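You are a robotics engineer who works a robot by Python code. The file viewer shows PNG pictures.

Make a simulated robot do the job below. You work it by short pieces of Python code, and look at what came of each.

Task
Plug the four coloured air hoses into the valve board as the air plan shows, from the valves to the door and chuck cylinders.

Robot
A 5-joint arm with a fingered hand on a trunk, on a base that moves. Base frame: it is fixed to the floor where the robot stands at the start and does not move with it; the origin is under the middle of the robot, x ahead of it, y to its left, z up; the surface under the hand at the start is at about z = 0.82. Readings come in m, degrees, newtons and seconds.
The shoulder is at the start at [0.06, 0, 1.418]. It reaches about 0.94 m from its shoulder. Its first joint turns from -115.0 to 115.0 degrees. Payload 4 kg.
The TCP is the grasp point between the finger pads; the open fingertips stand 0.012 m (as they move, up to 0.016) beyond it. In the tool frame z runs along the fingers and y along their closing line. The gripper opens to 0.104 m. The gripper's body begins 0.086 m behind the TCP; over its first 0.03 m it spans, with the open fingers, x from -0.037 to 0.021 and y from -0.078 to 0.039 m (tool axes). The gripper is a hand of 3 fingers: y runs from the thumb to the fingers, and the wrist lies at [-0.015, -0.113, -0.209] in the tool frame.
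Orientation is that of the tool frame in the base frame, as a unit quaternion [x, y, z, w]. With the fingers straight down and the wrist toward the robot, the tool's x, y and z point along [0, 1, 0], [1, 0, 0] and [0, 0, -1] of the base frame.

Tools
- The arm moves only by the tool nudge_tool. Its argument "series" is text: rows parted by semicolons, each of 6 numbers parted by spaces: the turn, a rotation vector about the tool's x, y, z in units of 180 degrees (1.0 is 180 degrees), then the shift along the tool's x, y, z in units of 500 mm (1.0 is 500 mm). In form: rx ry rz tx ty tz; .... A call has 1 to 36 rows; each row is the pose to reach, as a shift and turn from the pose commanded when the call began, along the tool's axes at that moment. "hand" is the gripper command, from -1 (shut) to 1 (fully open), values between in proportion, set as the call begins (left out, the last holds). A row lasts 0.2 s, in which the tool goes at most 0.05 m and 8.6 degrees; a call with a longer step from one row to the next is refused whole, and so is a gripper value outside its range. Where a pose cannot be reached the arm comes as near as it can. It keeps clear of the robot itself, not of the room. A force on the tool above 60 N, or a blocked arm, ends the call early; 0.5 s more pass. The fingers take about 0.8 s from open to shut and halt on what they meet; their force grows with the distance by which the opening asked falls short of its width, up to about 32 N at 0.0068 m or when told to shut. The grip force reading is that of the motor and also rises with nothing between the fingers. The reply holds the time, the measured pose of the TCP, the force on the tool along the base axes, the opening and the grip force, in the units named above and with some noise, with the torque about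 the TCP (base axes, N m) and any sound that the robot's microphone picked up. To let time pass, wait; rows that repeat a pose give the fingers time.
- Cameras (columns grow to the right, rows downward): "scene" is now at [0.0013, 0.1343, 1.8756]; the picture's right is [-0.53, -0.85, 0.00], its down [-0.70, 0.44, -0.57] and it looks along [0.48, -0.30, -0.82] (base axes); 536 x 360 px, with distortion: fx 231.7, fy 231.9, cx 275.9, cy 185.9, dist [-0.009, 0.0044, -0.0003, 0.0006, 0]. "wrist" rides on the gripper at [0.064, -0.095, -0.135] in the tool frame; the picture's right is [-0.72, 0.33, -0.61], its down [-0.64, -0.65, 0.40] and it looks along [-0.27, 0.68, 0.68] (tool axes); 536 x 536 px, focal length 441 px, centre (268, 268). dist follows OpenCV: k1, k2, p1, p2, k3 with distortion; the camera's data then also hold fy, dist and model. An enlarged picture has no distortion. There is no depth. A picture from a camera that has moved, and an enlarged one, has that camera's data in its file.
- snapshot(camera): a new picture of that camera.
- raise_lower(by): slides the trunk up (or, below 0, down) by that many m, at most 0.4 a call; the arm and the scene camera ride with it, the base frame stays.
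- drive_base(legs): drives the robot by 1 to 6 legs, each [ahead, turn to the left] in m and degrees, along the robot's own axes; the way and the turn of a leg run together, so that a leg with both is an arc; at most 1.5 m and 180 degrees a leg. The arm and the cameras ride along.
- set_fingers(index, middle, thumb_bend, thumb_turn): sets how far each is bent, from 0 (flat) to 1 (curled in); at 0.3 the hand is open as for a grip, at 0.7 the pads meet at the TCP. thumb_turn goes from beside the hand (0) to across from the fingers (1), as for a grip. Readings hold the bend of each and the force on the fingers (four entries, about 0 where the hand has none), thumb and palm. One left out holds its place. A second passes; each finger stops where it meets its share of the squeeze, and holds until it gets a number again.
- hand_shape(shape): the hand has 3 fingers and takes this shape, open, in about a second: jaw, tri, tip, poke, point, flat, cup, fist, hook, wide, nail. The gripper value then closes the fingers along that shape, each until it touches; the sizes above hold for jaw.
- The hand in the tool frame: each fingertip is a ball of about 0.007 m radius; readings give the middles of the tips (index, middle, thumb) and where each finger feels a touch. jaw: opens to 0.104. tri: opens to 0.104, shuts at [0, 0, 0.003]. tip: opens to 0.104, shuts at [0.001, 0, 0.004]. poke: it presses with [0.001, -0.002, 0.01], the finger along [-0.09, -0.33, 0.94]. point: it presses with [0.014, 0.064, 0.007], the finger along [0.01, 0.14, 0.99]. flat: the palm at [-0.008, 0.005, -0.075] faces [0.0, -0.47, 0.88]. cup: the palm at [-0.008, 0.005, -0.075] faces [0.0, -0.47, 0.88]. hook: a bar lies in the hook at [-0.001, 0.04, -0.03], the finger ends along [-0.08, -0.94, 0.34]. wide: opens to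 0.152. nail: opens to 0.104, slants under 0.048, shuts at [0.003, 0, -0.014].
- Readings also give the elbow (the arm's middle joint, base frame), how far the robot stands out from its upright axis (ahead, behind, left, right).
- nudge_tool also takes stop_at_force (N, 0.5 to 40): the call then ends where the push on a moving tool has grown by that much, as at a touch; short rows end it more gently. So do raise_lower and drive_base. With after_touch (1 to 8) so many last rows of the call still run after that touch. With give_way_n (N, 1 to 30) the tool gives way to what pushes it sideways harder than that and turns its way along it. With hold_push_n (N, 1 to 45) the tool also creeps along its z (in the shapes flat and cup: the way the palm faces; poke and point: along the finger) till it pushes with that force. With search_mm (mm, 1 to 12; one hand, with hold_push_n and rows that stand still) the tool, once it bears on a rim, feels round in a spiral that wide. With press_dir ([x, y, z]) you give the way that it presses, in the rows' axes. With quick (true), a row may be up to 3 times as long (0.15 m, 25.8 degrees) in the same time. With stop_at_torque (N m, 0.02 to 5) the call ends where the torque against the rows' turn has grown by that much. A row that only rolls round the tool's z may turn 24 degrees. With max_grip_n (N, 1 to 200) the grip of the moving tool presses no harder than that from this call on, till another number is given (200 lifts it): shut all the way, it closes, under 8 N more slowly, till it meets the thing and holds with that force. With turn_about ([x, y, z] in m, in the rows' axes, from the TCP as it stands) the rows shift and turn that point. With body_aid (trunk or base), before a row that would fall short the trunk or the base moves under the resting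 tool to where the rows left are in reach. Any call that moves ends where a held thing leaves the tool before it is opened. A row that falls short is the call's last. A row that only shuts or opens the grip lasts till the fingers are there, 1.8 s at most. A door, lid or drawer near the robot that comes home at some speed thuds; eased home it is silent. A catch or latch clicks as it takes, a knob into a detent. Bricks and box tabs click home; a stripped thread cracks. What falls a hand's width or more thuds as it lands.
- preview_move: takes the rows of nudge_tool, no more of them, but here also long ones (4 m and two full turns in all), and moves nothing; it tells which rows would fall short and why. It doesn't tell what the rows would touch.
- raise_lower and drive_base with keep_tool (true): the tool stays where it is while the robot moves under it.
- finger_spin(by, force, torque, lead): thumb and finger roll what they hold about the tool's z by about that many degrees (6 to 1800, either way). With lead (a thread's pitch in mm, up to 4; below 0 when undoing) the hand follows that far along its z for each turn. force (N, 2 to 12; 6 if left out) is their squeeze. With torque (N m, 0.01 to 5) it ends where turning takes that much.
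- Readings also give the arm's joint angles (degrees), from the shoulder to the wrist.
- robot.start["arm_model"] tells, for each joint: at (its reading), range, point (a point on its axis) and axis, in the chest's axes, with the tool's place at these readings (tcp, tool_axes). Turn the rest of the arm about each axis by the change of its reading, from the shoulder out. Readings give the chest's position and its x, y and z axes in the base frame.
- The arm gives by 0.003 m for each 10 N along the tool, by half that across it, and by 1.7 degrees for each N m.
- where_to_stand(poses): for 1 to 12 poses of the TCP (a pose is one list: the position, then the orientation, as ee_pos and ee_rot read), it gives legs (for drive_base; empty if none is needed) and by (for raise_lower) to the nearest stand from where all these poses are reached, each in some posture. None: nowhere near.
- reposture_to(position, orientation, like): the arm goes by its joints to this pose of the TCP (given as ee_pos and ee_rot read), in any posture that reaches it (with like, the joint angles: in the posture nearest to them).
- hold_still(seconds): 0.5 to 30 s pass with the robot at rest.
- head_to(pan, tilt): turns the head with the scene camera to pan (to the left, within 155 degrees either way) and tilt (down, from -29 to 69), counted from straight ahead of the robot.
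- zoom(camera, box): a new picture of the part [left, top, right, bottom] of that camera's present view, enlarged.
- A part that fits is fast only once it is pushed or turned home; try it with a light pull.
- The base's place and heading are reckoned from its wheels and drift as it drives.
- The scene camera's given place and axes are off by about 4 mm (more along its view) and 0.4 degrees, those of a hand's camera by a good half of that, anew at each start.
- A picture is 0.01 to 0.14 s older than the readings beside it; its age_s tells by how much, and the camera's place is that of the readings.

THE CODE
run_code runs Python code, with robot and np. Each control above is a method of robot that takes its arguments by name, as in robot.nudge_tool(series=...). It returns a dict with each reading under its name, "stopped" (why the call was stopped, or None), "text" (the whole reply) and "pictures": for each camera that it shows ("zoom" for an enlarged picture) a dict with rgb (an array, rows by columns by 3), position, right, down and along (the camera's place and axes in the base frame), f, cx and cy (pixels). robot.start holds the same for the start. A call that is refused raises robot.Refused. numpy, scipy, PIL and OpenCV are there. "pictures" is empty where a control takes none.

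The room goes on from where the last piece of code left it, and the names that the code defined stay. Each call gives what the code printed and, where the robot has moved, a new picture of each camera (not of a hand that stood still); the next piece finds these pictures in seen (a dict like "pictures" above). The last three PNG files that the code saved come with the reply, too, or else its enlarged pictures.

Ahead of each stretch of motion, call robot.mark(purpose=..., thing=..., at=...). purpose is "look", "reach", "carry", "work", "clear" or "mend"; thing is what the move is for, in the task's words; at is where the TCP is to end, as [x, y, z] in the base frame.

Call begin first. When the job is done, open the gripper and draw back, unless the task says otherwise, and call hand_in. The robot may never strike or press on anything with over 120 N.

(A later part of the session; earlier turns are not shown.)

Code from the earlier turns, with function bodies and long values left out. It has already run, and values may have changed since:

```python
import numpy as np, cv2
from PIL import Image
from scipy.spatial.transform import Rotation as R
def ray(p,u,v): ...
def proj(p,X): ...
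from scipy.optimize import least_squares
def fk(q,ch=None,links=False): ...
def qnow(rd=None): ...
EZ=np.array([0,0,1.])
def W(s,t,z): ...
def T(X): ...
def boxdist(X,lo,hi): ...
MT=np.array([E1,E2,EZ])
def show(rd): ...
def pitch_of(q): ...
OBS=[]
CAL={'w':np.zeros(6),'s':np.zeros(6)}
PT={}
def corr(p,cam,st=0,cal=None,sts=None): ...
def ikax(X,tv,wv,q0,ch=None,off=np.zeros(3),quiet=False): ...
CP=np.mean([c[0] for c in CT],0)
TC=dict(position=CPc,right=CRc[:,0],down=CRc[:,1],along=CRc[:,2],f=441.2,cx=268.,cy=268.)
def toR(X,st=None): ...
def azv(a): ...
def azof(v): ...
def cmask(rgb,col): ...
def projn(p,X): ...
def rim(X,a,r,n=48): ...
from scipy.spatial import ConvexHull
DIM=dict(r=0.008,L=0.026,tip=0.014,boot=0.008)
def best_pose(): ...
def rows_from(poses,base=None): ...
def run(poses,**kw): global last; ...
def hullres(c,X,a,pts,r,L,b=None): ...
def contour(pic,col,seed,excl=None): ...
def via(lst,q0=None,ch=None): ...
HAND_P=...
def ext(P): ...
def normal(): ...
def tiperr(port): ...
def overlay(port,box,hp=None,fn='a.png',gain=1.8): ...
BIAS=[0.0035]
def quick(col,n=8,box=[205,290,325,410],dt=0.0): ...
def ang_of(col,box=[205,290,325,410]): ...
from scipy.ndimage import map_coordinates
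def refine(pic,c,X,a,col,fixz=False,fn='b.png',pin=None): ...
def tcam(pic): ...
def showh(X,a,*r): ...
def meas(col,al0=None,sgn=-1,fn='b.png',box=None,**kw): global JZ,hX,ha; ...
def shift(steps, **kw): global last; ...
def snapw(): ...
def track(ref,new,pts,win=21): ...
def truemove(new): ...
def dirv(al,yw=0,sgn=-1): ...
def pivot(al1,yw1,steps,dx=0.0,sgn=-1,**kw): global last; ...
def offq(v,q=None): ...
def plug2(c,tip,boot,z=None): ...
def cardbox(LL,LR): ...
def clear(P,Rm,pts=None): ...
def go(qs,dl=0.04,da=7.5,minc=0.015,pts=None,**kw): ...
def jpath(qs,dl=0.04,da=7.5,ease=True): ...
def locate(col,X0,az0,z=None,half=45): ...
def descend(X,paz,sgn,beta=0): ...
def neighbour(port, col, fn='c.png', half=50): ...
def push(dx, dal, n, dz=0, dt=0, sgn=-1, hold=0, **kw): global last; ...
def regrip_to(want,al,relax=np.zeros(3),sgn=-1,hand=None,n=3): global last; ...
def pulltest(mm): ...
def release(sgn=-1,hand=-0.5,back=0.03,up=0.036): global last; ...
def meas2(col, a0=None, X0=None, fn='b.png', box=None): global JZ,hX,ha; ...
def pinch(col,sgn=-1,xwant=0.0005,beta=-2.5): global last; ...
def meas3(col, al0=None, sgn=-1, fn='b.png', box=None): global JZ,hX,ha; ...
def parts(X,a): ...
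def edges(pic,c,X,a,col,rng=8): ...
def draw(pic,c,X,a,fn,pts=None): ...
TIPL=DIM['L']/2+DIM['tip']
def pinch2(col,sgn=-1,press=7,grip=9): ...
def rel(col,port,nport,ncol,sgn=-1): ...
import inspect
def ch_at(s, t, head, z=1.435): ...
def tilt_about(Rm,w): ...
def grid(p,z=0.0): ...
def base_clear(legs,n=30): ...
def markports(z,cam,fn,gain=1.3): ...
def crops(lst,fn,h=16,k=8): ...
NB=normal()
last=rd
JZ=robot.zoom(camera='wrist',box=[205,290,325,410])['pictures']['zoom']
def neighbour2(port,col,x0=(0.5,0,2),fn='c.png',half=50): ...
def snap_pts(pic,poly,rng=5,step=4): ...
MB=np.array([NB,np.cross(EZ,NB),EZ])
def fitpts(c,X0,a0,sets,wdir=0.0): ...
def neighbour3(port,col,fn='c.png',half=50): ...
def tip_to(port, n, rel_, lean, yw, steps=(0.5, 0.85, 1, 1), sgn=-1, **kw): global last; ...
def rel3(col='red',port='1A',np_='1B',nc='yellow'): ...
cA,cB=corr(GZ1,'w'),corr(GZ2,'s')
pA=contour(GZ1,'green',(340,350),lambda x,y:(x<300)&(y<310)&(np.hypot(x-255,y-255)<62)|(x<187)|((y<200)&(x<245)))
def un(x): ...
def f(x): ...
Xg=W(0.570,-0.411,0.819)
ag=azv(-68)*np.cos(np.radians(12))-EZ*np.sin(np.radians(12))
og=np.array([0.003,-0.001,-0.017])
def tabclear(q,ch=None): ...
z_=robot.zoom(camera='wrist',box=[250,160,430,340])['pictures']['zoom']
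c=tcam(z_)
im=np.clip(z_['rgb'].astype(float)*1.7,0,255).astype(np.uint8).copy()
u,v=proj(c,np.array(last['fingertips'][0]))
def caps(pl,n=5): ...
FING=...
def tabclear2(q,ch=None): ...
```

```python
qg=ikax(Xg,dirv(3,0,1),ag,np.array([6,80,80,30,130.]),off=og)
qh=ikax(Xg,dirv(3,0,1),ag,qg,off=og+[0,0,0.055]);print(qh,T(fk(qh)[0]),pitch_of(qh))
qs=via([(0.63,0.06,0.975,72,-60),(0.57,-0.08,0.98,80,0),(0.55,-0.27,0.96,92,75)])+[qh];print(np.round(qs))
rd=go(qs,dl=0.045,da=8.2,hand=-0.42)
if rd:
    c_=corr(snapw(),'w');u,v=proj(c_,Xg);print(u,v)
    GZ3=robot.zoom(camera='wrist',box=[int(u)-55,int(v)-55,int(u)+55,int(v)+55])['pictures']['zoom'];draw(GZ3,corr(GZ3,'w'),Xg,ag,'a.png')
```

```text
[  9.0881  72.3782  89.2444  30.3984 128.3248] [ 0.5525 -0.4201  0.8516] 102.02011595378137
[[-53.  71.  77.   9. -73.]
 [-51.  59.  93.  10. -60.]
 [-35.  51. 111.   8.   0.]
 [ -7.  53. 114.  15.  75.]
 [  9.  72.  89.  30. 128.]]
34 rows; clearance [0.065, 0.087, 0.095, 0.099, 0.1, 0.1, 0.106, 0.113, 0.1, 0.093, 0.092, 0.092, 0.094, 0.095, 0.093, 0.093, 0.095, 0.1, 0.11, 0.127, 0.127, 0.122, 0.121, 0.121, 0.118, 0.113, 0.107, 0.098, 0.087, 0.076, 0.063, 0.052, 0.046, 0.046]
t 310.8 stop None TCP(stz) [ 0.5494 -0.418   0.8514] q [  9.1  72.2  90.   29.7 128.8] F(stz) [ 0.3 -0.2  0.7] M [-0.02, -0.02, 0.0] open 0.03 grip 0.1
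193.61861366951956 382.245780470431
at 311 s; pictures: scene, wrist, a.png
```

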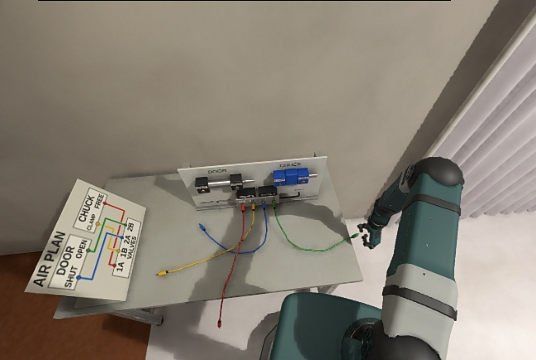

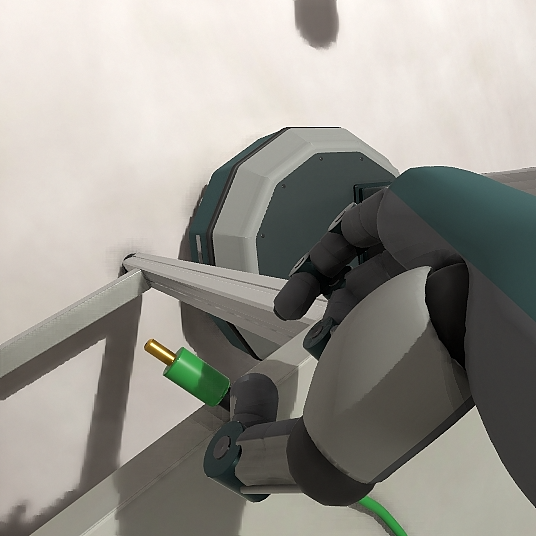

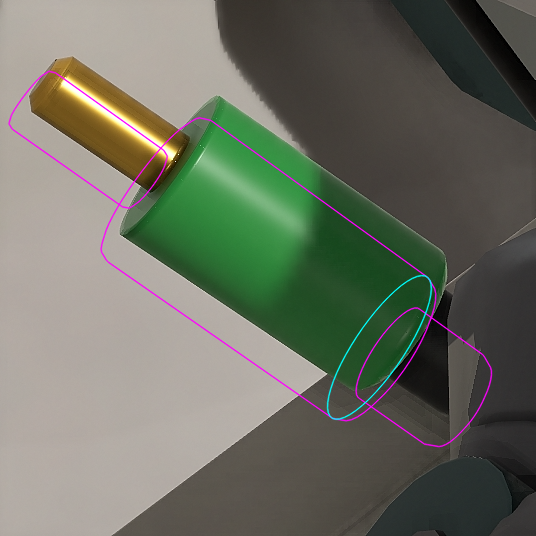

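```python
cC=corr(GZ3,'w');pC=contour(GZ3,'green',(280,240))
def un(x): return Xg+x[:3],azv(x[3]*1000)*np.cos(x[4]*50)+EZ*np.sin(x[4]*50)
def f(x):
    X,a=un(x);return np.r_[(hullres(cA,X+x[5:8],a,pA,DIM['r'],DIM['L'])+0.5)/2,hullres(cC,X,a,pC,DIM['r'],DIM['L'],0.0005)+0.5,np.repeat(x[5:8]/0.002,10)]
x=np.r_[0,0,0,-0.068,-0.004,0,0,0]
for fs in (20,5,1.5): x=least_squares(f,x,loss='cauchy',f_scale=fs,x_scale=1e-3).x
X1,a1=un(x);print(T(X1),azof(a1),np.degrees(np.arcsin(a1[2])),x[5:])
X2,a2,n_,e_=refine(GZ3,cC,X1,a1,'green',fn='a.png');print(T(X2),azof(a2),np.degrees(np.arcsin(a2[2])),n_,e_)
d=X2-cC['position'];print(T(X2-d/np.linalg.norm(d)*0.003))
```

```text
[ 0.5668 -0.409   0.8124] -67.07631006068848 -13.674450190860478 [ 0.0036 -0.0033  0.0057]
[ 0.5671 -0.4104  0.815 ] -66.54413745187591 -15.522111777562442 [156, 130, 26] 0.3158525122470621
[ 0.5675 -0.4117  0.8177]
at 311 s; pictures: a.png
```

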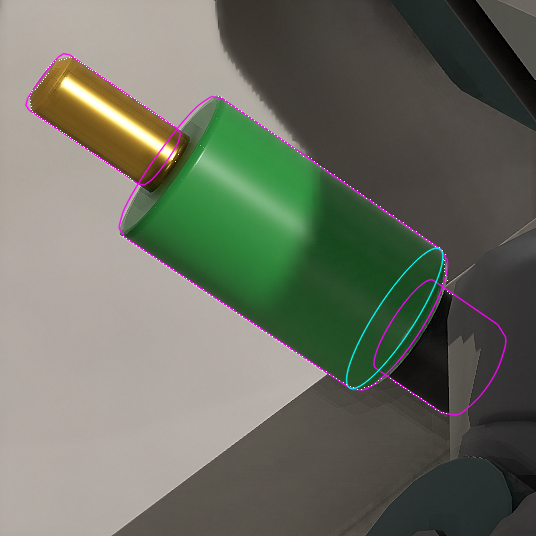

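```python
Xg,ag=X2-d/np.linalg.norm(d)*0.003,a2;og=np.array([0.003,-0.001,-0.0165])
qg=ikax(Xg,dirv(4,0,1),ag,qnow(),off=og);print(qg,tabclear2(qg))
ps=[fk(ikax(Xg,dirv(4,0,1),ag,qg,off=og+[0,0,k])) for k in (0.04,0.022,0.01,0.003,0)]
rd=run(ps);print(rd['finger forces'])
hX,ha=og.copy(),dirv(4,0,1);PB=[195,285,315,405]
meas3('green',sgn=1,box=PB)
```

```text
[  6.1206  82.1796  76.3428  37.1216 129.7538] (0.014, [3.0, -20.0, -15.0, 8.0])
t 312.2 stop None TCP(stz) [ 0.5715 -0.4038  0.8031] q [  6.1  82.4  76.1  37.3 129.6] F(stz) [ 0.2 -0.4  0.8] M [0.0, -0.02, -0.04] open 0.03 grip 0.1
[0.0, 0.1, 0.0, 0.1, 0.0, 0.0]
hand [ 0.0018  0.0001 -0.016 ] tip [ 0.0284  0.0026 -0.0114] alpha 9.8 yaw 5.3 [142, 137, 16] 0.42 218
at 312 s; pictures: scene, wrist, b.png
```

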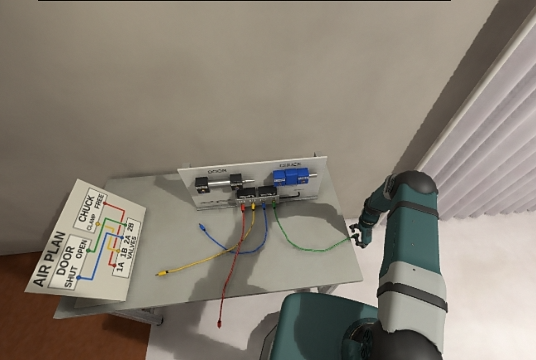

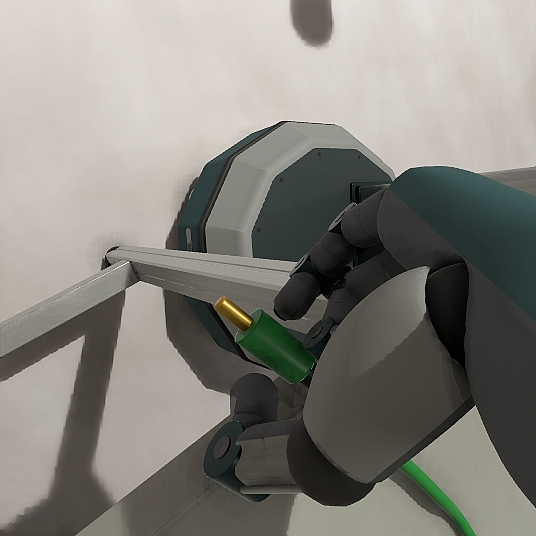

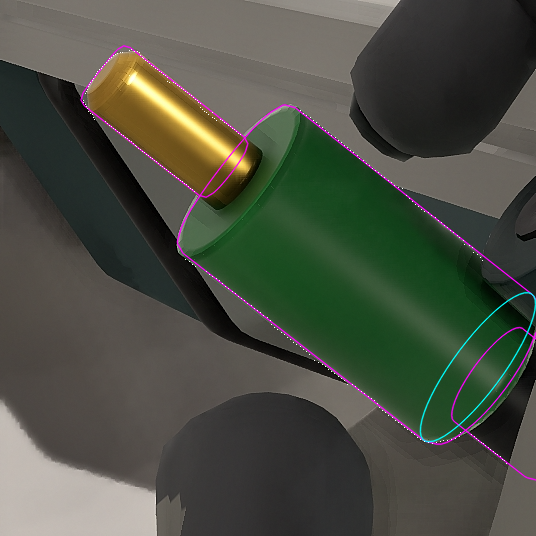

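```python
GZ4=JZ
a_=cv2.resize(np.clip(GZ4['rgb'][30:290,60:320].astype(float)*1.8,0,255).astype(np.uint8),None,fx=3,fy=3,interpolation=cv2.INTER_CUBIC)
b_=cv2.resize(np.clip(GZ3['rgb'][20:280,0:260].astype(float)*1.3,0,255).astype(np.uint8),None,fx=3,fy=3,interpolation=cv2.INTER_CUBIC)
Image.fromarray(np.hstack([a_,b_])).save('a.png');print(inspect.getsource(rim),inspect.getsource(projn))
```

```text
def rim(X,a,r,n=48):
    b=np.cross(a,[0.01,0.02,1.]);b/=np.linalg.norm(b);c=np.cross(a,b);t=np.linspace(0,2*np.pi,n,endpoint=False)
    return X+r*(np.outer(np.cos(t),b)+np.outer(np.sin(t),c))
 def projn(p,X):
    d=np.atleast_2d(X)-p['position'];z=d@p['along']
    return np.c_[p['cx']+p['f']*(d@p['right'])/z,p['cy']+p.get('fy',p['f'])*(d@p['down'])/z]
at 312 s; pictures: a.png
```

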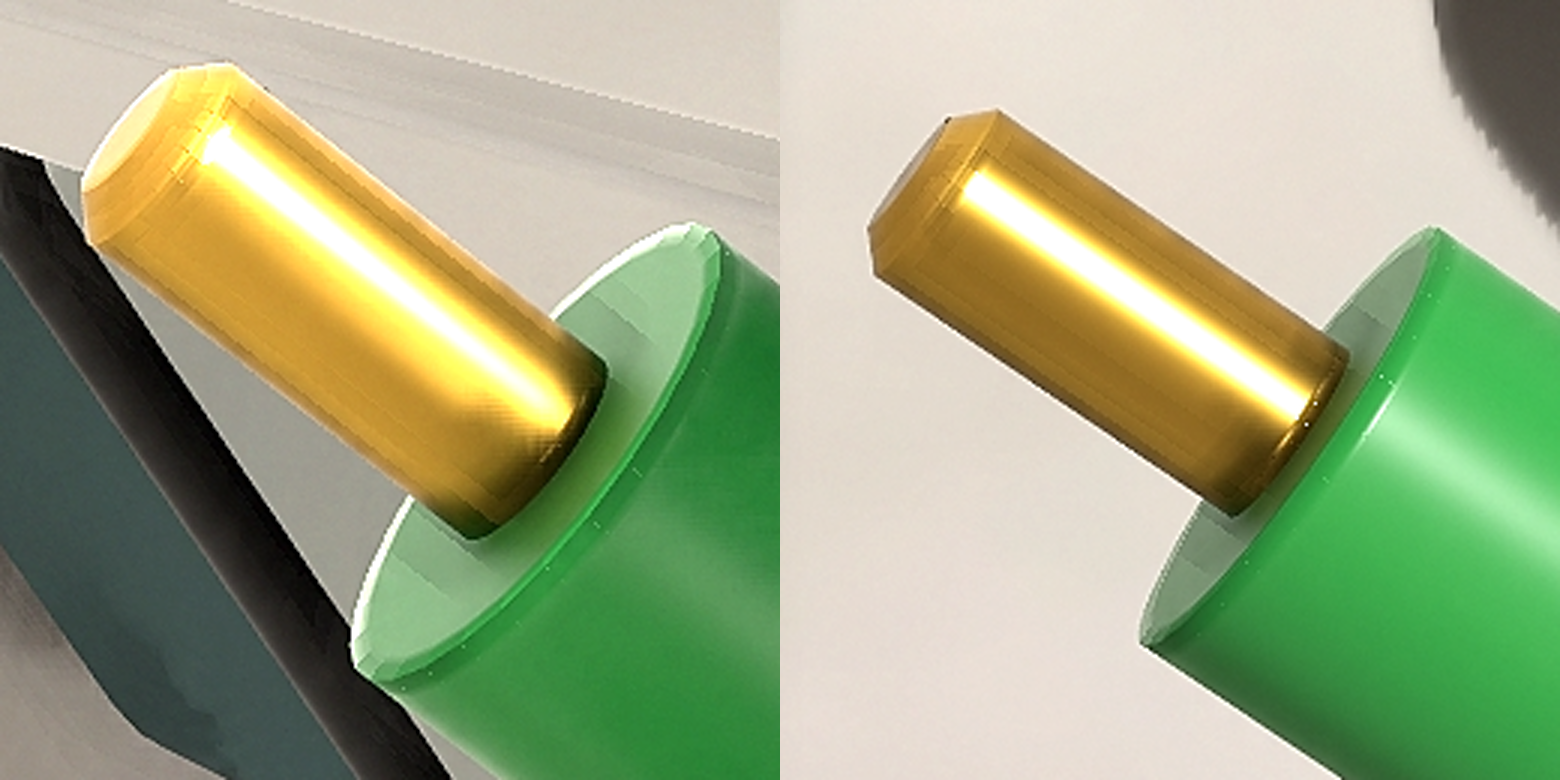

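```python
D2=dict(L=0.027,Lt=0.014,rt=0.003,c=0.001,bf=0.0004)
def parts2(F,a,D=None):
    D=D or D2;R_=0.0075;b=0.0012
    body=np.vstack([rim(F+a*x,a,r,60) for x,r in [(0,R_-D['bf']),(-D['bf']*0.3,R_-D['bf']*0.3),(-D['bf'],R_),(-D['L']+b,R_),(-D['L']+b*0.3,R_-b*0.3),(-D['L'],R_-b)]])
    br=np.vstack([rim(F+a*x,a,r,40) for x,r in [(0,D['rt']),(D['Lt']-D['c'],D['rt']),(D['Lt'],D['rt']-D['c'])]])
    return [body,br,rim(F-a*D['bf']*0.3,a,R_-D['bf']*0.3,60)]
def edges2(pic,c,F,a,col,rng,thr=0.06):
    img=np.log(cv2.GaussianBlur(pic['rgb'].astype(np.float32),(0,0),0.8)+12);m=cmask(pic['rgb'],col)
    hsv=cv2.cvtColor(cv2.GaussianBlur(pic['rgb'],(0,0),1.0),cv2.COLOR_RGB2HSV).astype(int);brass=(hsv[...,0]>10)&(hsv[...,0]<45)&(hsv[...,1]>70)
    hs=[]
    for S_ in parts2(F,a): uv=projn(c,S_);H=ConvexHull(uv);hs.append((uv[H.vertices],H.equations))
    ax=proj(c,F+a*0.005)-proj(c,F);ax/=np.linalg.norm(ax);f0=proj(c,F);out=[]
    for k,(poly,eq) in enumerate(hs):
        pl=np.vstack([poly,poly[:1]]);s=np.r_[0,np.cumsum(np.linalg.norm(np.diff(pl,axis=0),axis=1))];pts=[]
        for t in np.arange(0,s[-1],[4,2.5,2.5][k]):
            p=np.array([np.interp(t,s,pl[:,0]),np.interp(t,s,pl[:,1])]);n=eq[np.argmax(eq[:,:2]@p+eq[:,2]),:2]
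            if k!=1 and (hs[1][1][:,:2]@p+hs[1][1][:,2]).max()<rng+2: continue
            if k==2 and n@ax>-0.3: continue
            pi=(p-n*(rng+3)).astype(int) if k<2 else (p+n*(rng+3)).astype(int)
            if min(pi.min(),p.min())<12 or max(pi[0],p[0])>pic['rgb'].shape[1]-13 or max(pi[1],p[1])>pic['rgb'].shape[0]-13: continue
            if k==0 and (p-f0)@ax<-15 and not m[pi[1],pi[0]]: continue
            if k==1 and not brass[pi[1],pi[0]]: continue
            if k==2 and not m[pi[1],pi[0]]: continue
            d=np.arange(-rng,rng+0.1,0.5);tg=np.array([-n[1],n[0]]);Q=p[None,None]+d[:,None,None]*n+np.array([-2,0,2])[None,:,None]*tg-0.5
            pr=np.stack([map_coordinates(img[...,ch],[Q[...,1],Q[...,0]],order=1).mean(1) for ch in range(3)],1)
            g=np.linalg.norm(pr[2:]-pr[:-2],axis=1);i=np.argmax(g)
            if g[i]>thr and 0<i<len(g)-1: pts.append(p+n*d[i+1])
        out.append(np.array(pts).reshape(-1,2))
    return out
def res2(c,F,a,E,D=None):
    r=[]
    for S_,e in zip(parts2(F,a,D),E):
        if len(e): eq=ConvexHull(projn(c,S_)).equations;r+=list((e@eq[:,:2].T+eq[:,2]).max(1))
    return np.array(r)
def draw2(pic,c,F,a,fn,E=None,gain=1.4):
    im=np.clip(pic['rgb'].astype(float)*gain,0,255).astype(np.uint8)
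    for S_ in parts2(F,a):
        uv=projn(c,S_)-0.5;cv2.polylines(im,[(uv[ConvexHull(uv).vertices]*16).astype(np.int32)],True,(255,0,255),1,cv2.LINE_AA,4)
    if E is not None:
        for u,v in np.vstack(E): im[int(v),int(u)]=(255,255,255)
    Image.fromarray(im).save(fn);return im
def refine2(pic,c,F,a,col,fn='b.png',rngs=(12,8,5,4)):
    for rng in rngs:
        E=edges2(pic,c,F,a,col,rng);b1=np.cross(a,[0.01,0.02,1.]);b1/=np.linalg.norm(b1);b2=np.cross(a,b1)
        def un(x):
            v=a+(x[3]*b1+x[4]*b2)*50;return F+x[:3],v/np.linalg.norm(v)
        s=least_squares(lambda x:np.r_[res2(c,*un(x),E),x/0.004],np.zeros(5),loss='cauchy',f_scale=max(1,rng/4),x_scale=1e-3);F,a=un(s.x)
    if fn: draw2(pic,c,F,a,fn,E)
    return F,a,E,float(np.median(abs(s.fun))),int((abs(s.fun)<1.2).sum())
c4=tcam(GZ4);c3=tcam(GZ3)
F4,a4,E4,e4,_=refine2(GZ4,c4,np.array([0.0155,0.001,-0.0135]),dirv(4,0,1),'green','a.png')
F3,a3,E3,e3,_=refine2(GZ3,cC,X2+a2*0.0135,a2,'green','b.png');print(e4,e3)
for it in range(2):
    keys=['L','Lt','rt','c']
    def un(x):
        D=dict(D2);D.update({k:D2[k]+x[12+i] for i,k in enumerate(keys)});n=lambda v:v/np.linalg.norm(v)
        return F4+x[:3],n(a4+x[3:6]*50),F3+x[6:9],n(a3+x[9:12]*50),D
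    def f(x):
        A,b,C,d_,D=un(x);return np.r_[res2(c4,A,b,E4,D),res2(cC,C,d_,E3,D),x/0.01]
    x=least_squares(f,np.zeros(16),loss='cauchy',x_scale=1e-3).x;F4,a4,F3,a3,Dn=un(x);D2.update(Dn)
    F4,a4,E4,e4,_=refine2(GZ4,c4,F4,a4,'green','a.png',(5,4));F3,a3,E3,e3,_=refine2(GZ3,cC,F3,a3,'green','b.png',(5,4))
print(D2,e4,e3);showh(F4-a4*0.0138,a4,0,0);P,Rm=best_pose();print(T(P+Rm@F4),azof(Rm@a4),np.degrees(np.arcsin((Rm@a4)[2])));print(T(F3),azof(a3),np.degrees(np.arcsin(a3[2])))
```

```text
0.7275745369500299 0.4034111270426024
{'L': np.float64(0.027359768234357852), 'Lt': np.float64(0.013765265506961475), 'rt': np.float64(0.0029625576809690847), 'c': np.float64(0.0008936010904301412), 'bf': 0.0004} 0.4913651951151934 0.05027863362646201
hand [ 0.0007  0.0008 -0.0151] tip [ 0.0275  0.0028 -0.0112] alpha 8.2 yaw 4.2 0 0
[ 0.5715 -0.4206  0.8102] -68.16892182689907 -21.247148663926307
[ 0.5723 -0.4224  0.8121] -66.57038156407646 -14.376214186268072
at 312 s; pictures: a.png, b.png
```

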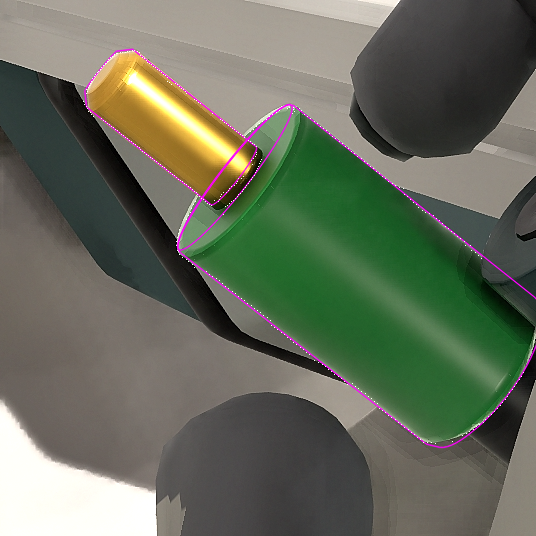

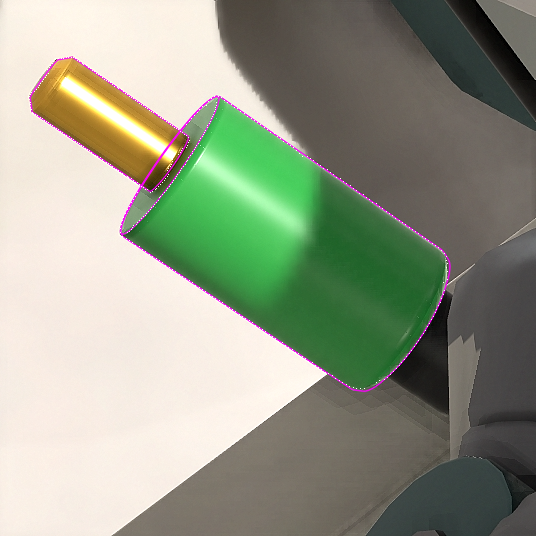

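```python
def multi2(pic,c,F,a,col,fn='b.png',tilts=(0,-4,4,-8,8)):
    F,a,*_=refine2(pic,c,F,a,col,None,(14,8))
    v=F-c['position'];ax=np.cross(a,v);ax/=np.linalg.norm(ax);best=None
    for t in tilts:
        try: r=refine2(pic,c,F,R.from_rotvec(ax*np.radians(t)).apply(a),col,None,(7,5,3))
        except Exception: continue
        if best is None or r[4]>best[4]: best=r
    draw2(pic,c,best[0],best[1],fn,best[2]);return best
F4,a4,E4,e4,n4=multi2(GZ4,c4,F4,a4,'green','a.png')
for it in range(2):
    x=least_squares(f,np.zeros(16),loss='cauchy',x_scale=1e-3).x;F4,a4,F3,a3,Dn=un(x);D2.update(Dn)
    F4,a4,E4,e4,_=refine2(GZ4,c4,F4,a4,'green','a.png',(4,3));F3,a3,E3,e3,_=refine2(GZ3,cC,F3,a3,'green','b.png',(4,3))
print(D2,e4,e3);showh(F4-a4*0.0138,a4,0,0);P,Rm=best_pose();print(T(P+Rm@F4),azof(Rm@a4),np.degrees(np.arcsin((Rm@a4)[2])));print(T(F3),azof(a3),np.degrees(np.arcsin(a3[2])))
```

```text
{'L': np.float64(0.027355864097509675), 'Lt': np.float64(0.013865840011904811), 'rt': np.float64(0.002943487395434506), 'c': np.float64(0.0009441072755138192), 'bf': 0.0004} 0.4976735080681607 0.4867125349927477
hand [ 0.0008  0.0007 -0.0151] tip [ 0.028   0.0007 -0.0139] alpha 2.6 yaw 0.1 0 0
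[ 0.5721 -0.4211  0.8118] -66.96457987969129 -14.402521814976526
[ 0.5723 -0.4224  0.8122] -66.5655047783802 -14.3353229470572
at 312 s; pictures: a.png, b.png
```

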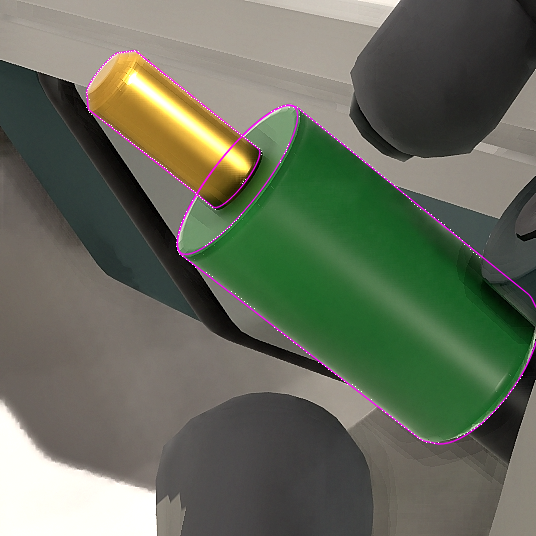

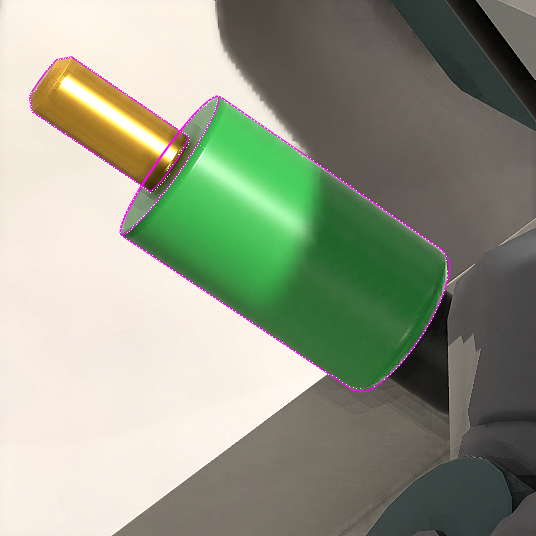

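```python
def measp(col,fn='b.png',box=None,tilts=(0,-4,4,-8,8),a0=None):
    global hX,ha,JZ,TIPP
    JZ=robot.zoom(camera='wrist',box=box or [195,275,315,395])['pictures']['zoom'];c=tcam(JZ)
    a=ha if a0 is None else a0;X=hX+(hX-TC['position'])/np.linalg.norm(hX-TC['position'])*BIAS[0]
    F,a,E,e,n=multi2(JZ,c,X+a*0.0137,a,col,fn,tilts);TIPP=F+a*D2['Lt']
    X=F-a*0.0137;d=X-TC['position'];hX,ha=X-d/np.linalg.norm(d)*BIAS[0],a;showh(hX,ha,[len(x) for x in E],round(e,2),n)
hX,ha=np.array([0.0018,-0.0008,-0.017]),a4
P,Rm=best_pose()
rd=run([(P,Rm)]*7,hand=-1,max_grip_n=9);print(rd['finger forces'],rd['fingertips'],rd.get('touch'))
measp('green')
```

```text
t 314.7 stop None TCP(stz) [ 0.5694 -0.4037  0.8042] q [  6.1  82.2  76.3  37.2 129.6] F(stz) [ 0.7  0.  -0.8] M [0.0, -0.01, 0.02] open 0.0086 grip 8.5
[8.9, 0.1, 0.0, 0.0, 8.9, 0.0] [[0.0028, 0.0101, -0.0125], [-0.0088, -0.0034, -0.0577], [0.0031, -0.0138, -0.0156]] [[0.0037, 0.0061, -0.0137], None, [0.0025, -0.0094, -0.0157]]
hand [ 0.0027 -0.0011 -0.0165] tip [ 0.0299 -0.0023 -0.0161] alpha 1.0 yaw -2.6 [156, 187, 64] 0.36 325
at 315 s; pictures: scene, wrist, b.png
```

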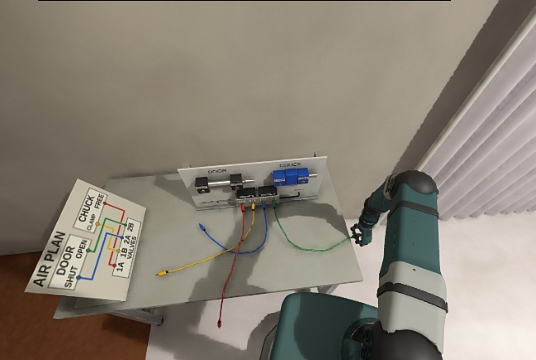

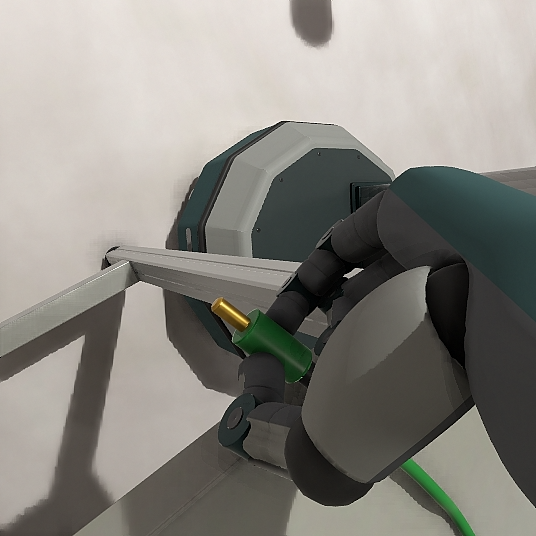

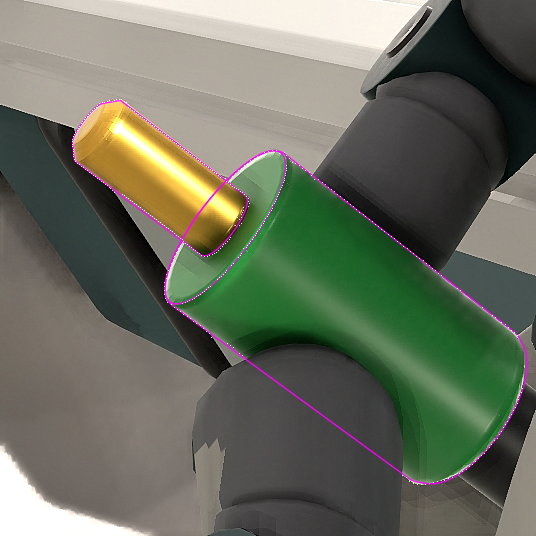

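```python
def wdir(az,up=0): return azv(az)*np.cos(np.radians(up))+EZ*np.sin(np.radians(up))
def viap(lst,q0=None,ch=None):
    q=qnow() if q0 is None else q0;out=[q]
    for s,t,z,az,up in lst:
        q=ikax(W(s,t,z),ha,wdir(az,up),q,ch,off=hX);out.append(q)
    return out
qs=viap([(0.568,-0.405,0.865,-63,-5),(0.59,-0.30,0.955,-40,3),(0.615,-0.11,1.02,-14,5),(0.635,0.05,1.025,-2,4)])
qst=ikax(toR(PT['OPEN'])-NB*0.065,ha,wdir(azof(NB),3),qs[-1],off=hX+ha*TIPL);qs.append(qst);print(np.round(qs))
robot.mark(purpose='carry',thing='green hose plug to the OPEN port',at=toR(PT['OPEN']).tolist())
rd=go(qs,dl=0.04,minc=0.008)
if rd: print(rd['finger forces'],rd['touch']);measp('green');tiperr('OPEN')
```

```text
[[  6.  82.  76.  37. 130.]
 [  5.  72.  92.  24. 129.]
 [ -7.  55. 111.  12. 118.]
 [-30.  46. 112.  17. 115.]
 [-47.  52.  96.  28. 120.]
 [-50.  57.  86.  35. 121.]]
17 rows; clearance [0.017, 0.036, 0.062, 0.083, 0.102, 0.119, 0.113, 0.108, 0.106, 0.11, 0.118, 0.118, 0.113, 0.105, 0.097, 0.084, 0.075]
t 318.6 stop None TCP(stz) [0.6506 0.108  1.0045] q [-50.3  57.8  84.5  35.5 121.3] F(stz) [ 0.2  0.6 -0.1] M [-0.04, 0.0, 0.01] open 0.0083 grip 8.9
[9.4, 0.0, 0.0, 0.0, 9.4, 0.0] [[0.0029, 0.0056, -0.0129], None, [0.0032, -0.0084, -0.0156]]
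hand [ 0.0026 -0.0007 -0.0159] tip [ 0.0297 -0.003  -0.0169] alpha -2.0 yaw -4.9 [168, 174, 62] 0.42 337
tip - port (in,left,up) mm [-63.4   1.3   0.9] dir deg [-0.3  6.5]
at 321 s; pictures: scene, wrist, b.png
```

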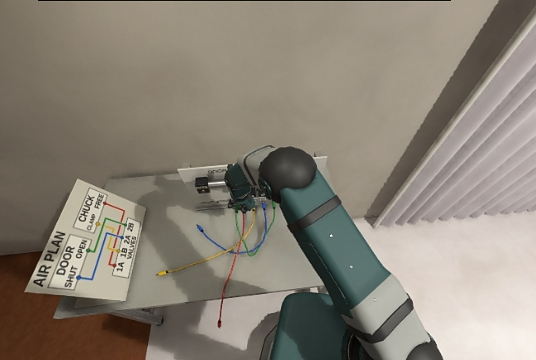

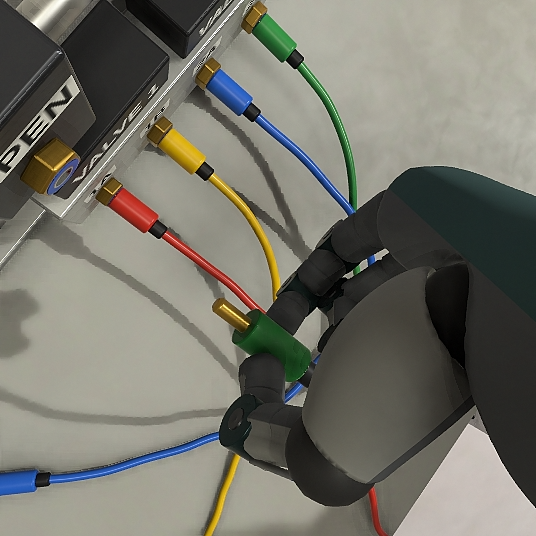

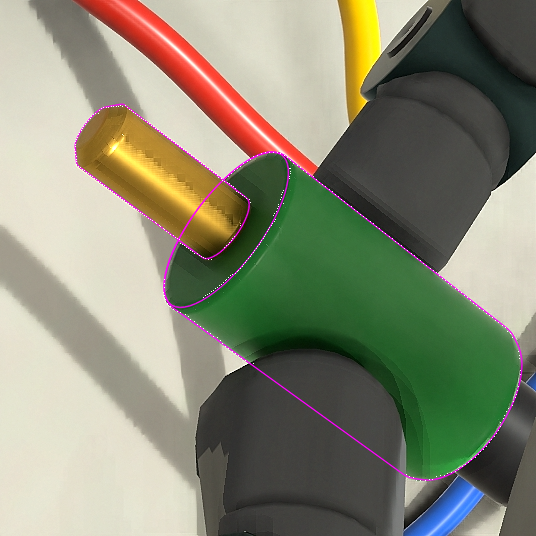

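```python
PZ1=overlay('OPEN',[10,125,100,215],fn='a.png',gain=1.4)
Image.fromarray(np.clip(PZ1['rgb'].astype(float)*1.5,0,255).astype(np.uint8)).resize((1072,1072),Image.BICUBIC).save('b.png')
```

```text
at 324 s; pictures: a.png, b.png
```

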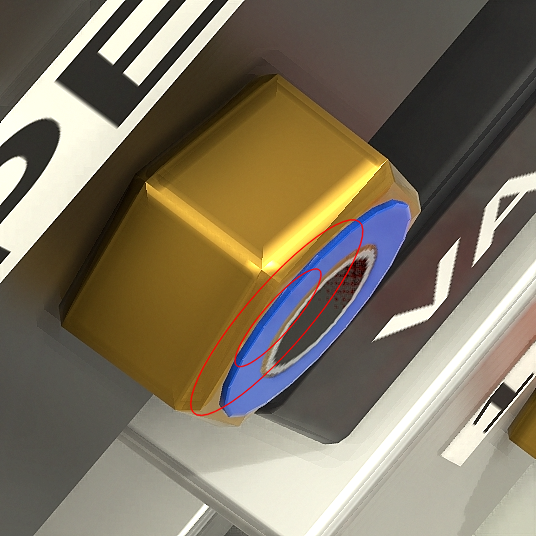

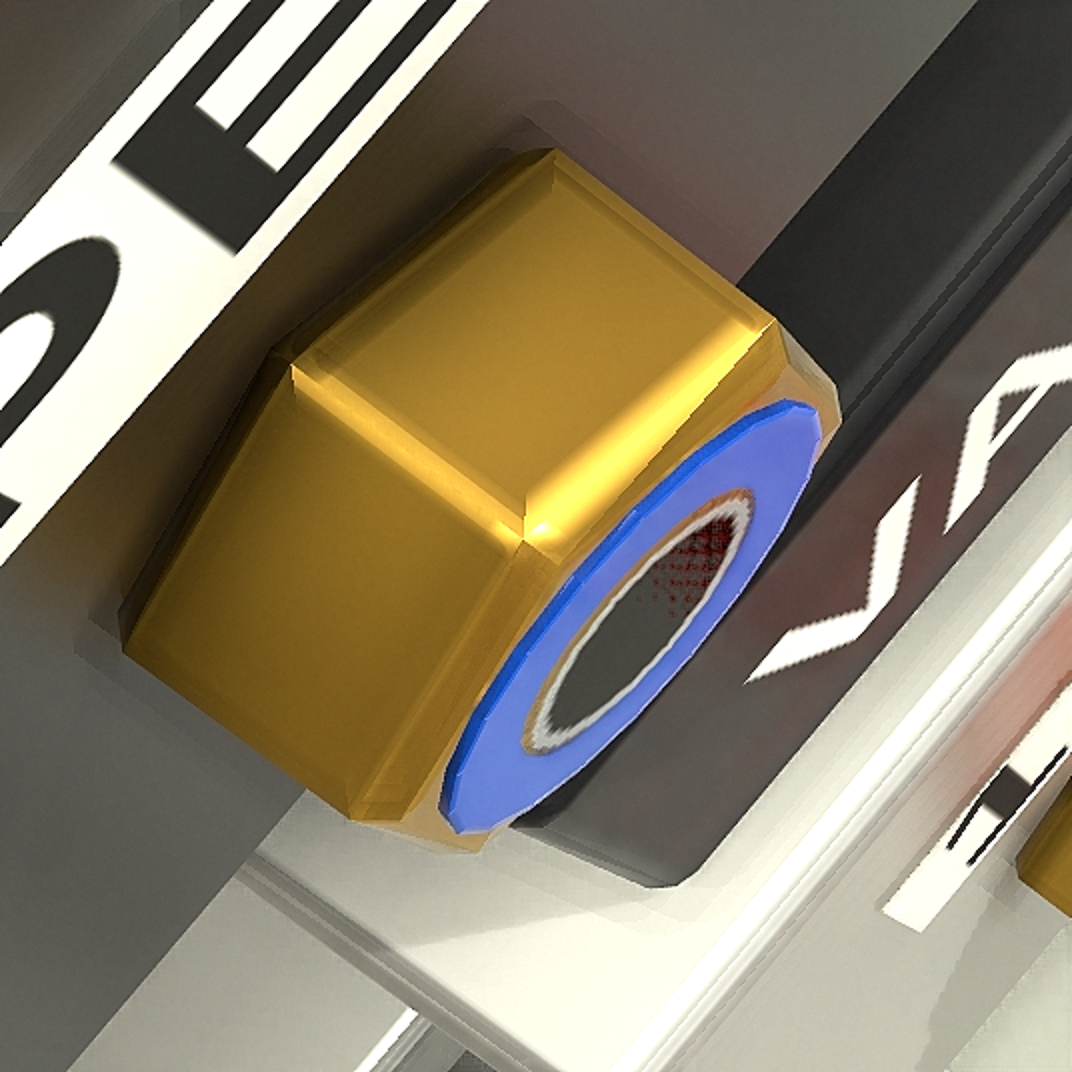

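```python
def ringpts(pic,c,X,nrm,r,rng=8,th=0.0005):
    # outer edge of the blue ring, by the fall of blueness outward
    rgb=cv2.GaussianBlur(pic['rgb'].astype(np.float32),(0,0),0.7);bl=(rgb[...,2]-rgb[...,0])/(rgb.sum(2)+30)
    uv=projn(c,np.vstack([rim(X,nrm,r,90),rim(X+nrm*th,nrm,r,90)]));H=ConvexHull(uv);poly=uv[H.vertices];eq=H.equations
    pl=np.vstack([poly,poly[:1]]);s=np.r_[0,np.cumsum(np.linalg.norm(np.diff(pl,axis=0),axis=1))];pts=[]
    for t in np.linspace(0,s[-1],160,endpoint=False):
        p=np.array([np.interp(t,s,pl[:,0]),np.interp(t,s,pl[:,1])]);n=eq[np.argmax(eq[:,:2]@p+eq[:,2]),:2];d=np.arange(-rng,rng+0.1,0.25)
        Q=p+d[:,None]*n-0.5;pr=map_coordinates(bl,[Q[:,1],Q[:,0]],order=1);g=pr[:-4]-pr[4:];i=np.argmax(g)
        if g[i]>0.03 and 0<i<len(g)-1: pts.append(p+n*d[i+2])
    return np.array(pts)
def ringres(c,X,nrm,r,pts,th=0.0005):
    eq=ConvexHull(projn(c,np.vstack([rim(X,nrm,r,90),rim(X+nrm*th,nrm,r,90)]))).equations;return (pts@eq[:,:2].T+eq[:,2]).max(1)
def ringfit(pic,c,X,nrm,r,rngs=(12,6,3),fn=None):
    for rng in rngs:
        pts=ringpts(pic,c,X,nrm,r,rng);s=least_squares(lambda x:np.r_[ringres(c,X+x,nrm,r,pts),x/0.02],np.zeros(3),loss='cauchy',f_scale=max(0.7,rng/5),x_scale=1e-3);X=X+s.x
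    if fn:
        im=np.clip(pic['rgb'].astype(float)*1.4,0,255).astype(np.uint8);cv2.polylines(im,[((projn(c,rim(X,nrm,r))-0.5)*16).astype(np.int32)],True,(255,0,0),1,cv2.LINE_AA,4)
        for u,v in pts: im[int(v),int(u)]=(255,255,255)
        Image.fromarray(im).save(fn)
    return X,len(pts),float(np.median(abs(s.fun)))
e_=PT['SHUT']-PT['FREE'];e_[2]=0;N0=np.cross(e_/np.linalg.norm(e_),EZ)
for n_,p,cam,st,u,v in OBS:
    if cam=='w' and n_ in ['1A','1B','2A','2B','SHUT','OPEN','CLAMP','FREE']:
        c=corr(p,cam,st);D=np.linalg.norm(PT[n_]-c['position']);rp=0.0071*c['f']/D
        if rp<14: continue
        o,d=ray(c,u,v);d/=np.linalg.norm(d)
        try:
            X,k,e=ringfit(p,c,o+d*D,N0,0.0071,(min(8,rp/4),3,2));print(n_,st,round(D,3),round(rp),k,round(e,2),round(7.1*D/np.linalg.norm(X-o),3))
        except Exception as ex: print(n_,ex)
```

```text
OPEN 0 0.468 17 160 0.25 7.156
FREE 0 0.366 31 142 0.24 6.862
CLAMP 0 0.383 29 150 0.18 7.263
SHUT 0 0.269 48 152 0.19 6.751
OPEN 0 0.268 42 106 0.22 7.026
1A 0 0.398 28 160 0.25 6.878
1A 0 0.571 20 157 0.25 6.863
1B 0 0.41 27 140 0.21 6.648
1B 0 0.549 20 160 0.24 6.956
2A 0 0.427 26 133 0.25 6.807
2A 0 0.531 21 160 0.24 6.895
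CLAMP 0 0.358 36 155 0.18 6.63
FREE 0 0.433 30 143 0.3 6.751
2B 0 0.516 22 160 0.26 6.916
2B 1 0.329 57 160 0.25 6.992
2A 1 0.324 58 160 0.25 7.0
1B 1 0.325 57 160 0.25 6.997
1A 1 0.334 56 160 0.26 6.986
CLAMP 1 0.266 70 160 0.26 7.016
FREE 2 0.39 48 160 0.25 7.098
at 324 s; pictures: none, as the robot has not moved
```

```python
PORT={}
def portfit(port,fn='c.png',half=45,rngs=(14,6,3)):
    P,Rm=best_pose();Xw=PORT.get(port,toR(PT[port]));Xt=Rm.T@(Xw-P);c=tcam(snapw());u,v=proj(c,Xt);u=int(np.clip(u,half,536-half));v=int(np.clip(v,half,536-half))
    p=robot.zoom(camera='wrist',box=[u-half,v-half,u+half,v+half])['pictures']['zoom'];c=tcam(p)
    m=cmask(p['rgb'],'blue')
    if port not in PORT and port in ('OPEN','SHUT'):
        n_,lab,st,cen=cv2.connectedComponentsWithStats(m);u0=proj(c,Xt);k=1+np.argmin([np.linalg.norm(cc-u0)+1e3*(a[4]<800) for cc,a in zip(cen[1:],st[1:])])
        ys,xs=np.nonzero(lab==k);o,d=ray(c,(xs.min()+xs.max())/2+.5,(ys.min()+ys.max())/2+.5);Xt=o+d/np.linalg.norm(d)*np.linalg.norm(Xt-o)
    X,k,e=ringfit(p,c,Xt,Rm.T@NB,0.007,rngs,fn);PORT[port]=P+Rm@X
    print('port against model',(MB@(PORT[port]-toR(PT[port]))*1000).round(1),k,round(e,2));return X
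def relp(port):
    P,Rm=best_pose();e=MB@(P+Rm@TIPP-PORT[port])*1000;print('tip - port (in,left,up)',e.round(1),'dir',np.degrees(MB@Rm@ha)[1:].round(1));return e
def tipmove(port,rel_,lean,yw,steps=(0.3,0.65,0.9,1,1),sgn=1,**kw):
    global last
    P,Rm=best_pose();off=TIPP
    q0=ikax(P+Rm@off,Rm.T@NB,NB,qnow(),off=off);q1=ikax(PORT[port]+MB.T@np.array(rel_)/1000,dirv(lean,yw,sgn),NB,q0,off=off)
    print(q1.round(0),clear(*fk(q1),HAND_P))
    rd=robot.nudge_tool(series=rows_from([fk(q0+(q1-q0)*k) for k in steps],fk(q0)),**kw);last=rd;show(rd);print(rd['finger forces'],rd.get('touch'));return rd
portfit('OPEN');relp('OPEN')
```

```text
port against model [-0.2 -1.9 -4.3] 138 0.34
tip - port (in,left,up) [-63.7   3.3   2.9] dir [-0.3  6.5]
at 327 s; pictures: c.png
```

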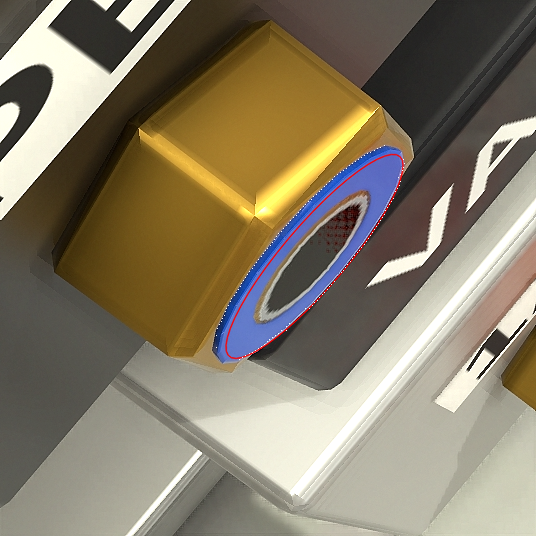

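```python
P,Rm=best_pose()
for port,col in [('1A','red'),('2A','blue'),('2B','green')]:
    X0=Rm.T@(toR(PT[port])-NB*0.0145-P);c=tcam(snapw());u,v=proj(c,X0);u=int(np.clip(u,45,491));v=int(np.clip(v,45,491))
    p=robot.zoom(camera='wrist',box=[u-45,v-45,u+45,v+45])['pictures']['zoom'];c=tcam(p);a=Rm.T@NB
    pts=contour(p,col,proj(c,X0));x=np.zeros(3)
    for fs in [10,3]: x=least_squares(lambda x:np.r_[hullres(c,X0+x,a,pts,DIM['r'],DIM['L'])+0.7,x/0.003],x,loss='cauchy',f_scale=fs,x_scale=1e-3).x
    X,a,n_,e=refine(p,c,X0+x,a,col,fn='a.png' if col=='red' else 'b.png')
    print(port,(MB@(P+Rm@(X+a*0.0145)-toR(PT[port]))*1000).round(1),np.degrees(MB@Rm@a)[1:].round(1),n_,round(e,2))
c=tcam(PZ1);Xt=Rm.T@(PORT['OPEN']-P);nt=Rm.T@NB;pts=ringpts(PZ1,c,Xt,nt,0.007,5)
def f(x):
    n_=nt+x[3:6]*50;n_/=np.linalg.norm(n_);return np.r_[ringres(c,Xt+x[:3],n_,0.007,pts,0.0004+x[6]),x/0.01]
s=least_squares(f,np.zeros(7),loss='cauchy',f_scale=0.7,x_scale=1e-3);print(MB@Rm@s.x[:3]*1000,np.degrees(MB@Rm@s.x[3:6]*50),s.x[6],np.median(abs(s.fun)))
print(TC['position'],CP,CAL['w'])
```

```text
1A [ 0.6 -1.7 -3.7] [-0.2  1.3] [165, 0, 98] 0.01
2A [ 0.5 -2.6 -2.4] [1. 1.] [161, 32, 93] 0.36
2B [ 0.1 -3.1 -3.1] [-0.9  1.7] [160, 3, 97] 0.02
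[-0.9423 -0.0683  4.5414] [-0.0038 -0.4401 -0.164 ] -8.797353991422785e-05 0.2945462139848303
[ 0.064  -0.0923 -0.1353] [ 0.064  -0.0942 -0.1354] [ 0.0003 -0.0011  0.0016  0.0035 -0.0055 -0.0057]
at 334 s; pictures: a.png, b.png
```

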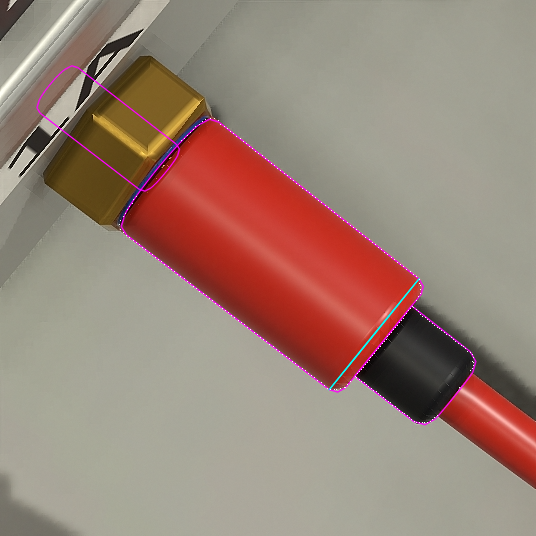

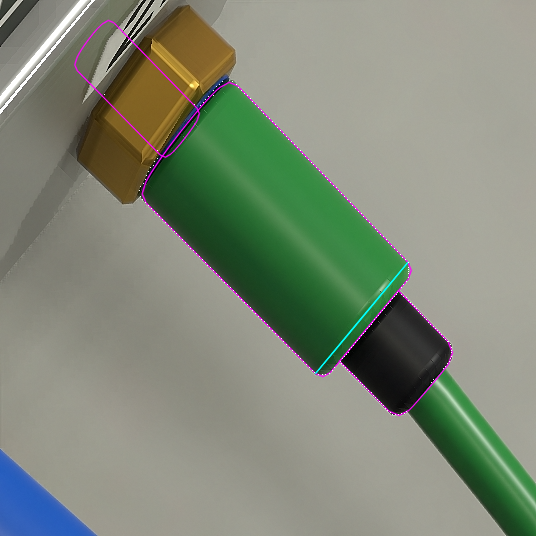

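```python
n_=nt+s.x[3:6]*50;n_/=np.linalg.norm(n_);Xring=Xt+s.x[:3]
NUT=dict(R=0.0092,c=0.001,x0=0.0003,L=0.0088,ph=0.0)
def nutpts(X,nrm,up,N=None):
    N=N or NUT;u=up-nrm*(up@nrm);u/=np.linalg.norm(u);l=np.cross(u,nrm);t=np.radians(np.arange(6)*60)+N['ph']*50
    Hx=np.outer(np.cos(t),u)+np.outer(np.sin(t),l)
    return np.vstack([X+nrm*x+Hx*r for x,r in [(N['x0'],N['R']-N['c']),(N['x0']+N['c'],N['R']),(N['L']-N['c'],N['R']),(N['L'],N['R']-N['c'])]]+[rim(X,nrm,0.007,40)])
def hulledges(pic,c,S_,rng,step=3):
    img=np.log(cv2.GaussianBlur(pic['rgb'].astype(np.float32),(0,0),0.8)+12);uv=projn(c,S_);H=ConvexHull(uv);poly,eq=uv[H.vertices],H.equations
    pl=np.vstack([poly,poly[:1]]);s=np.r_[0,np.cumsum(np.linalg.norm(np.diff(pl,axis=0),axis=1))];pts=[]
    for t in np.arange(0,s[-1],step):
        p=np.array([np.interp(t,s,pl[:,0]),np.interp(t,s,pl[:,1])]);n=eq[np.argmax(eq[:,:2]@p+eq[:,2]),:2]
        if p.min()<rng+3 or p.max()>533-rng: continue
        d=np.arange(-rng,rng+0.1,0.5);tg=np.array([-n[1],n[0]]);Q=p[None,None]+d[:,None,None]*n+np.array([-2,0,2])[None,:,None]*tg-0.5
        pr=np.stack([map_coordinates(img[...,ch],[Q[...,1],Q[...,0]],order=1).mean(1) for ch in range(3)],1)
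        g=np.linalg.norm(pr[2:]-pr[:-2],axis=1);i=np.argmax(g)
        if g[i]>0.06 and 0<i<len(g)-1: pts.append(p+n*d[i+1])
    return np.array(pts)
def hres(c,S_,pts): eq=ConvexHull(projn(c,S_)).equations;return (pts@eq[:,:2].T+eq[:,2]).max(1)
def drawh(pic,c,S_,pts,fn,extra=()):
    im=np.clip(pic['rgb'].astype(float)*1.5,0,255).astype(np.uint8)
    for Q in (S_,)+tuple(extra): uv=projn(c,Q)-0.5;cv2.polylines(im,[(uv[ConvexHull(uv).vertices]*16).astype(np.int32)],True,(255,0,255),1,cv2.LINE_AA,4)
    for u,v in pts: im[int(v),int(u)]=(255,255,255)
    Image.fromarray(im).save(fn)
upt=Rm.T@EZ;keys=['R','c','L','ph']
for rng in (14,8,4,3):
    pts=hulledges(PZ1,c,nutpts(Xring,n_,upt),rng)
    def un(x): return dict(NUT,**{k:NUT[k]+x[i] for i,k in enumerate(keys)})
    s2=least_squares(lambda x:np.r_[hres(c,nutpts(Xring,n_,upt,un(x)),pts),x/0.003],np.zeros(4),loss='cauchy',f_scale=max(0.8,rng/5),x_scale=1e-3);NUT=un(s2.x)
print(NUT,np.median(abs(s2.fun)));drawh(PZ1,c,nutpts(Xring,n_,upt),pts,'a.png')
PORT['OPEN']=P+Rm@Xring
```

```text
{'R': np.float64(0.0094865761843449), 'c': np.float64(0.0011093374586551756), 'x0': 0.0003, 'L': np.float64(0.008369199845965859), 'ph': np.float64(0.0007200817365876793)} 0.5080462570856525
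at 334 s; pictures: a.png
```

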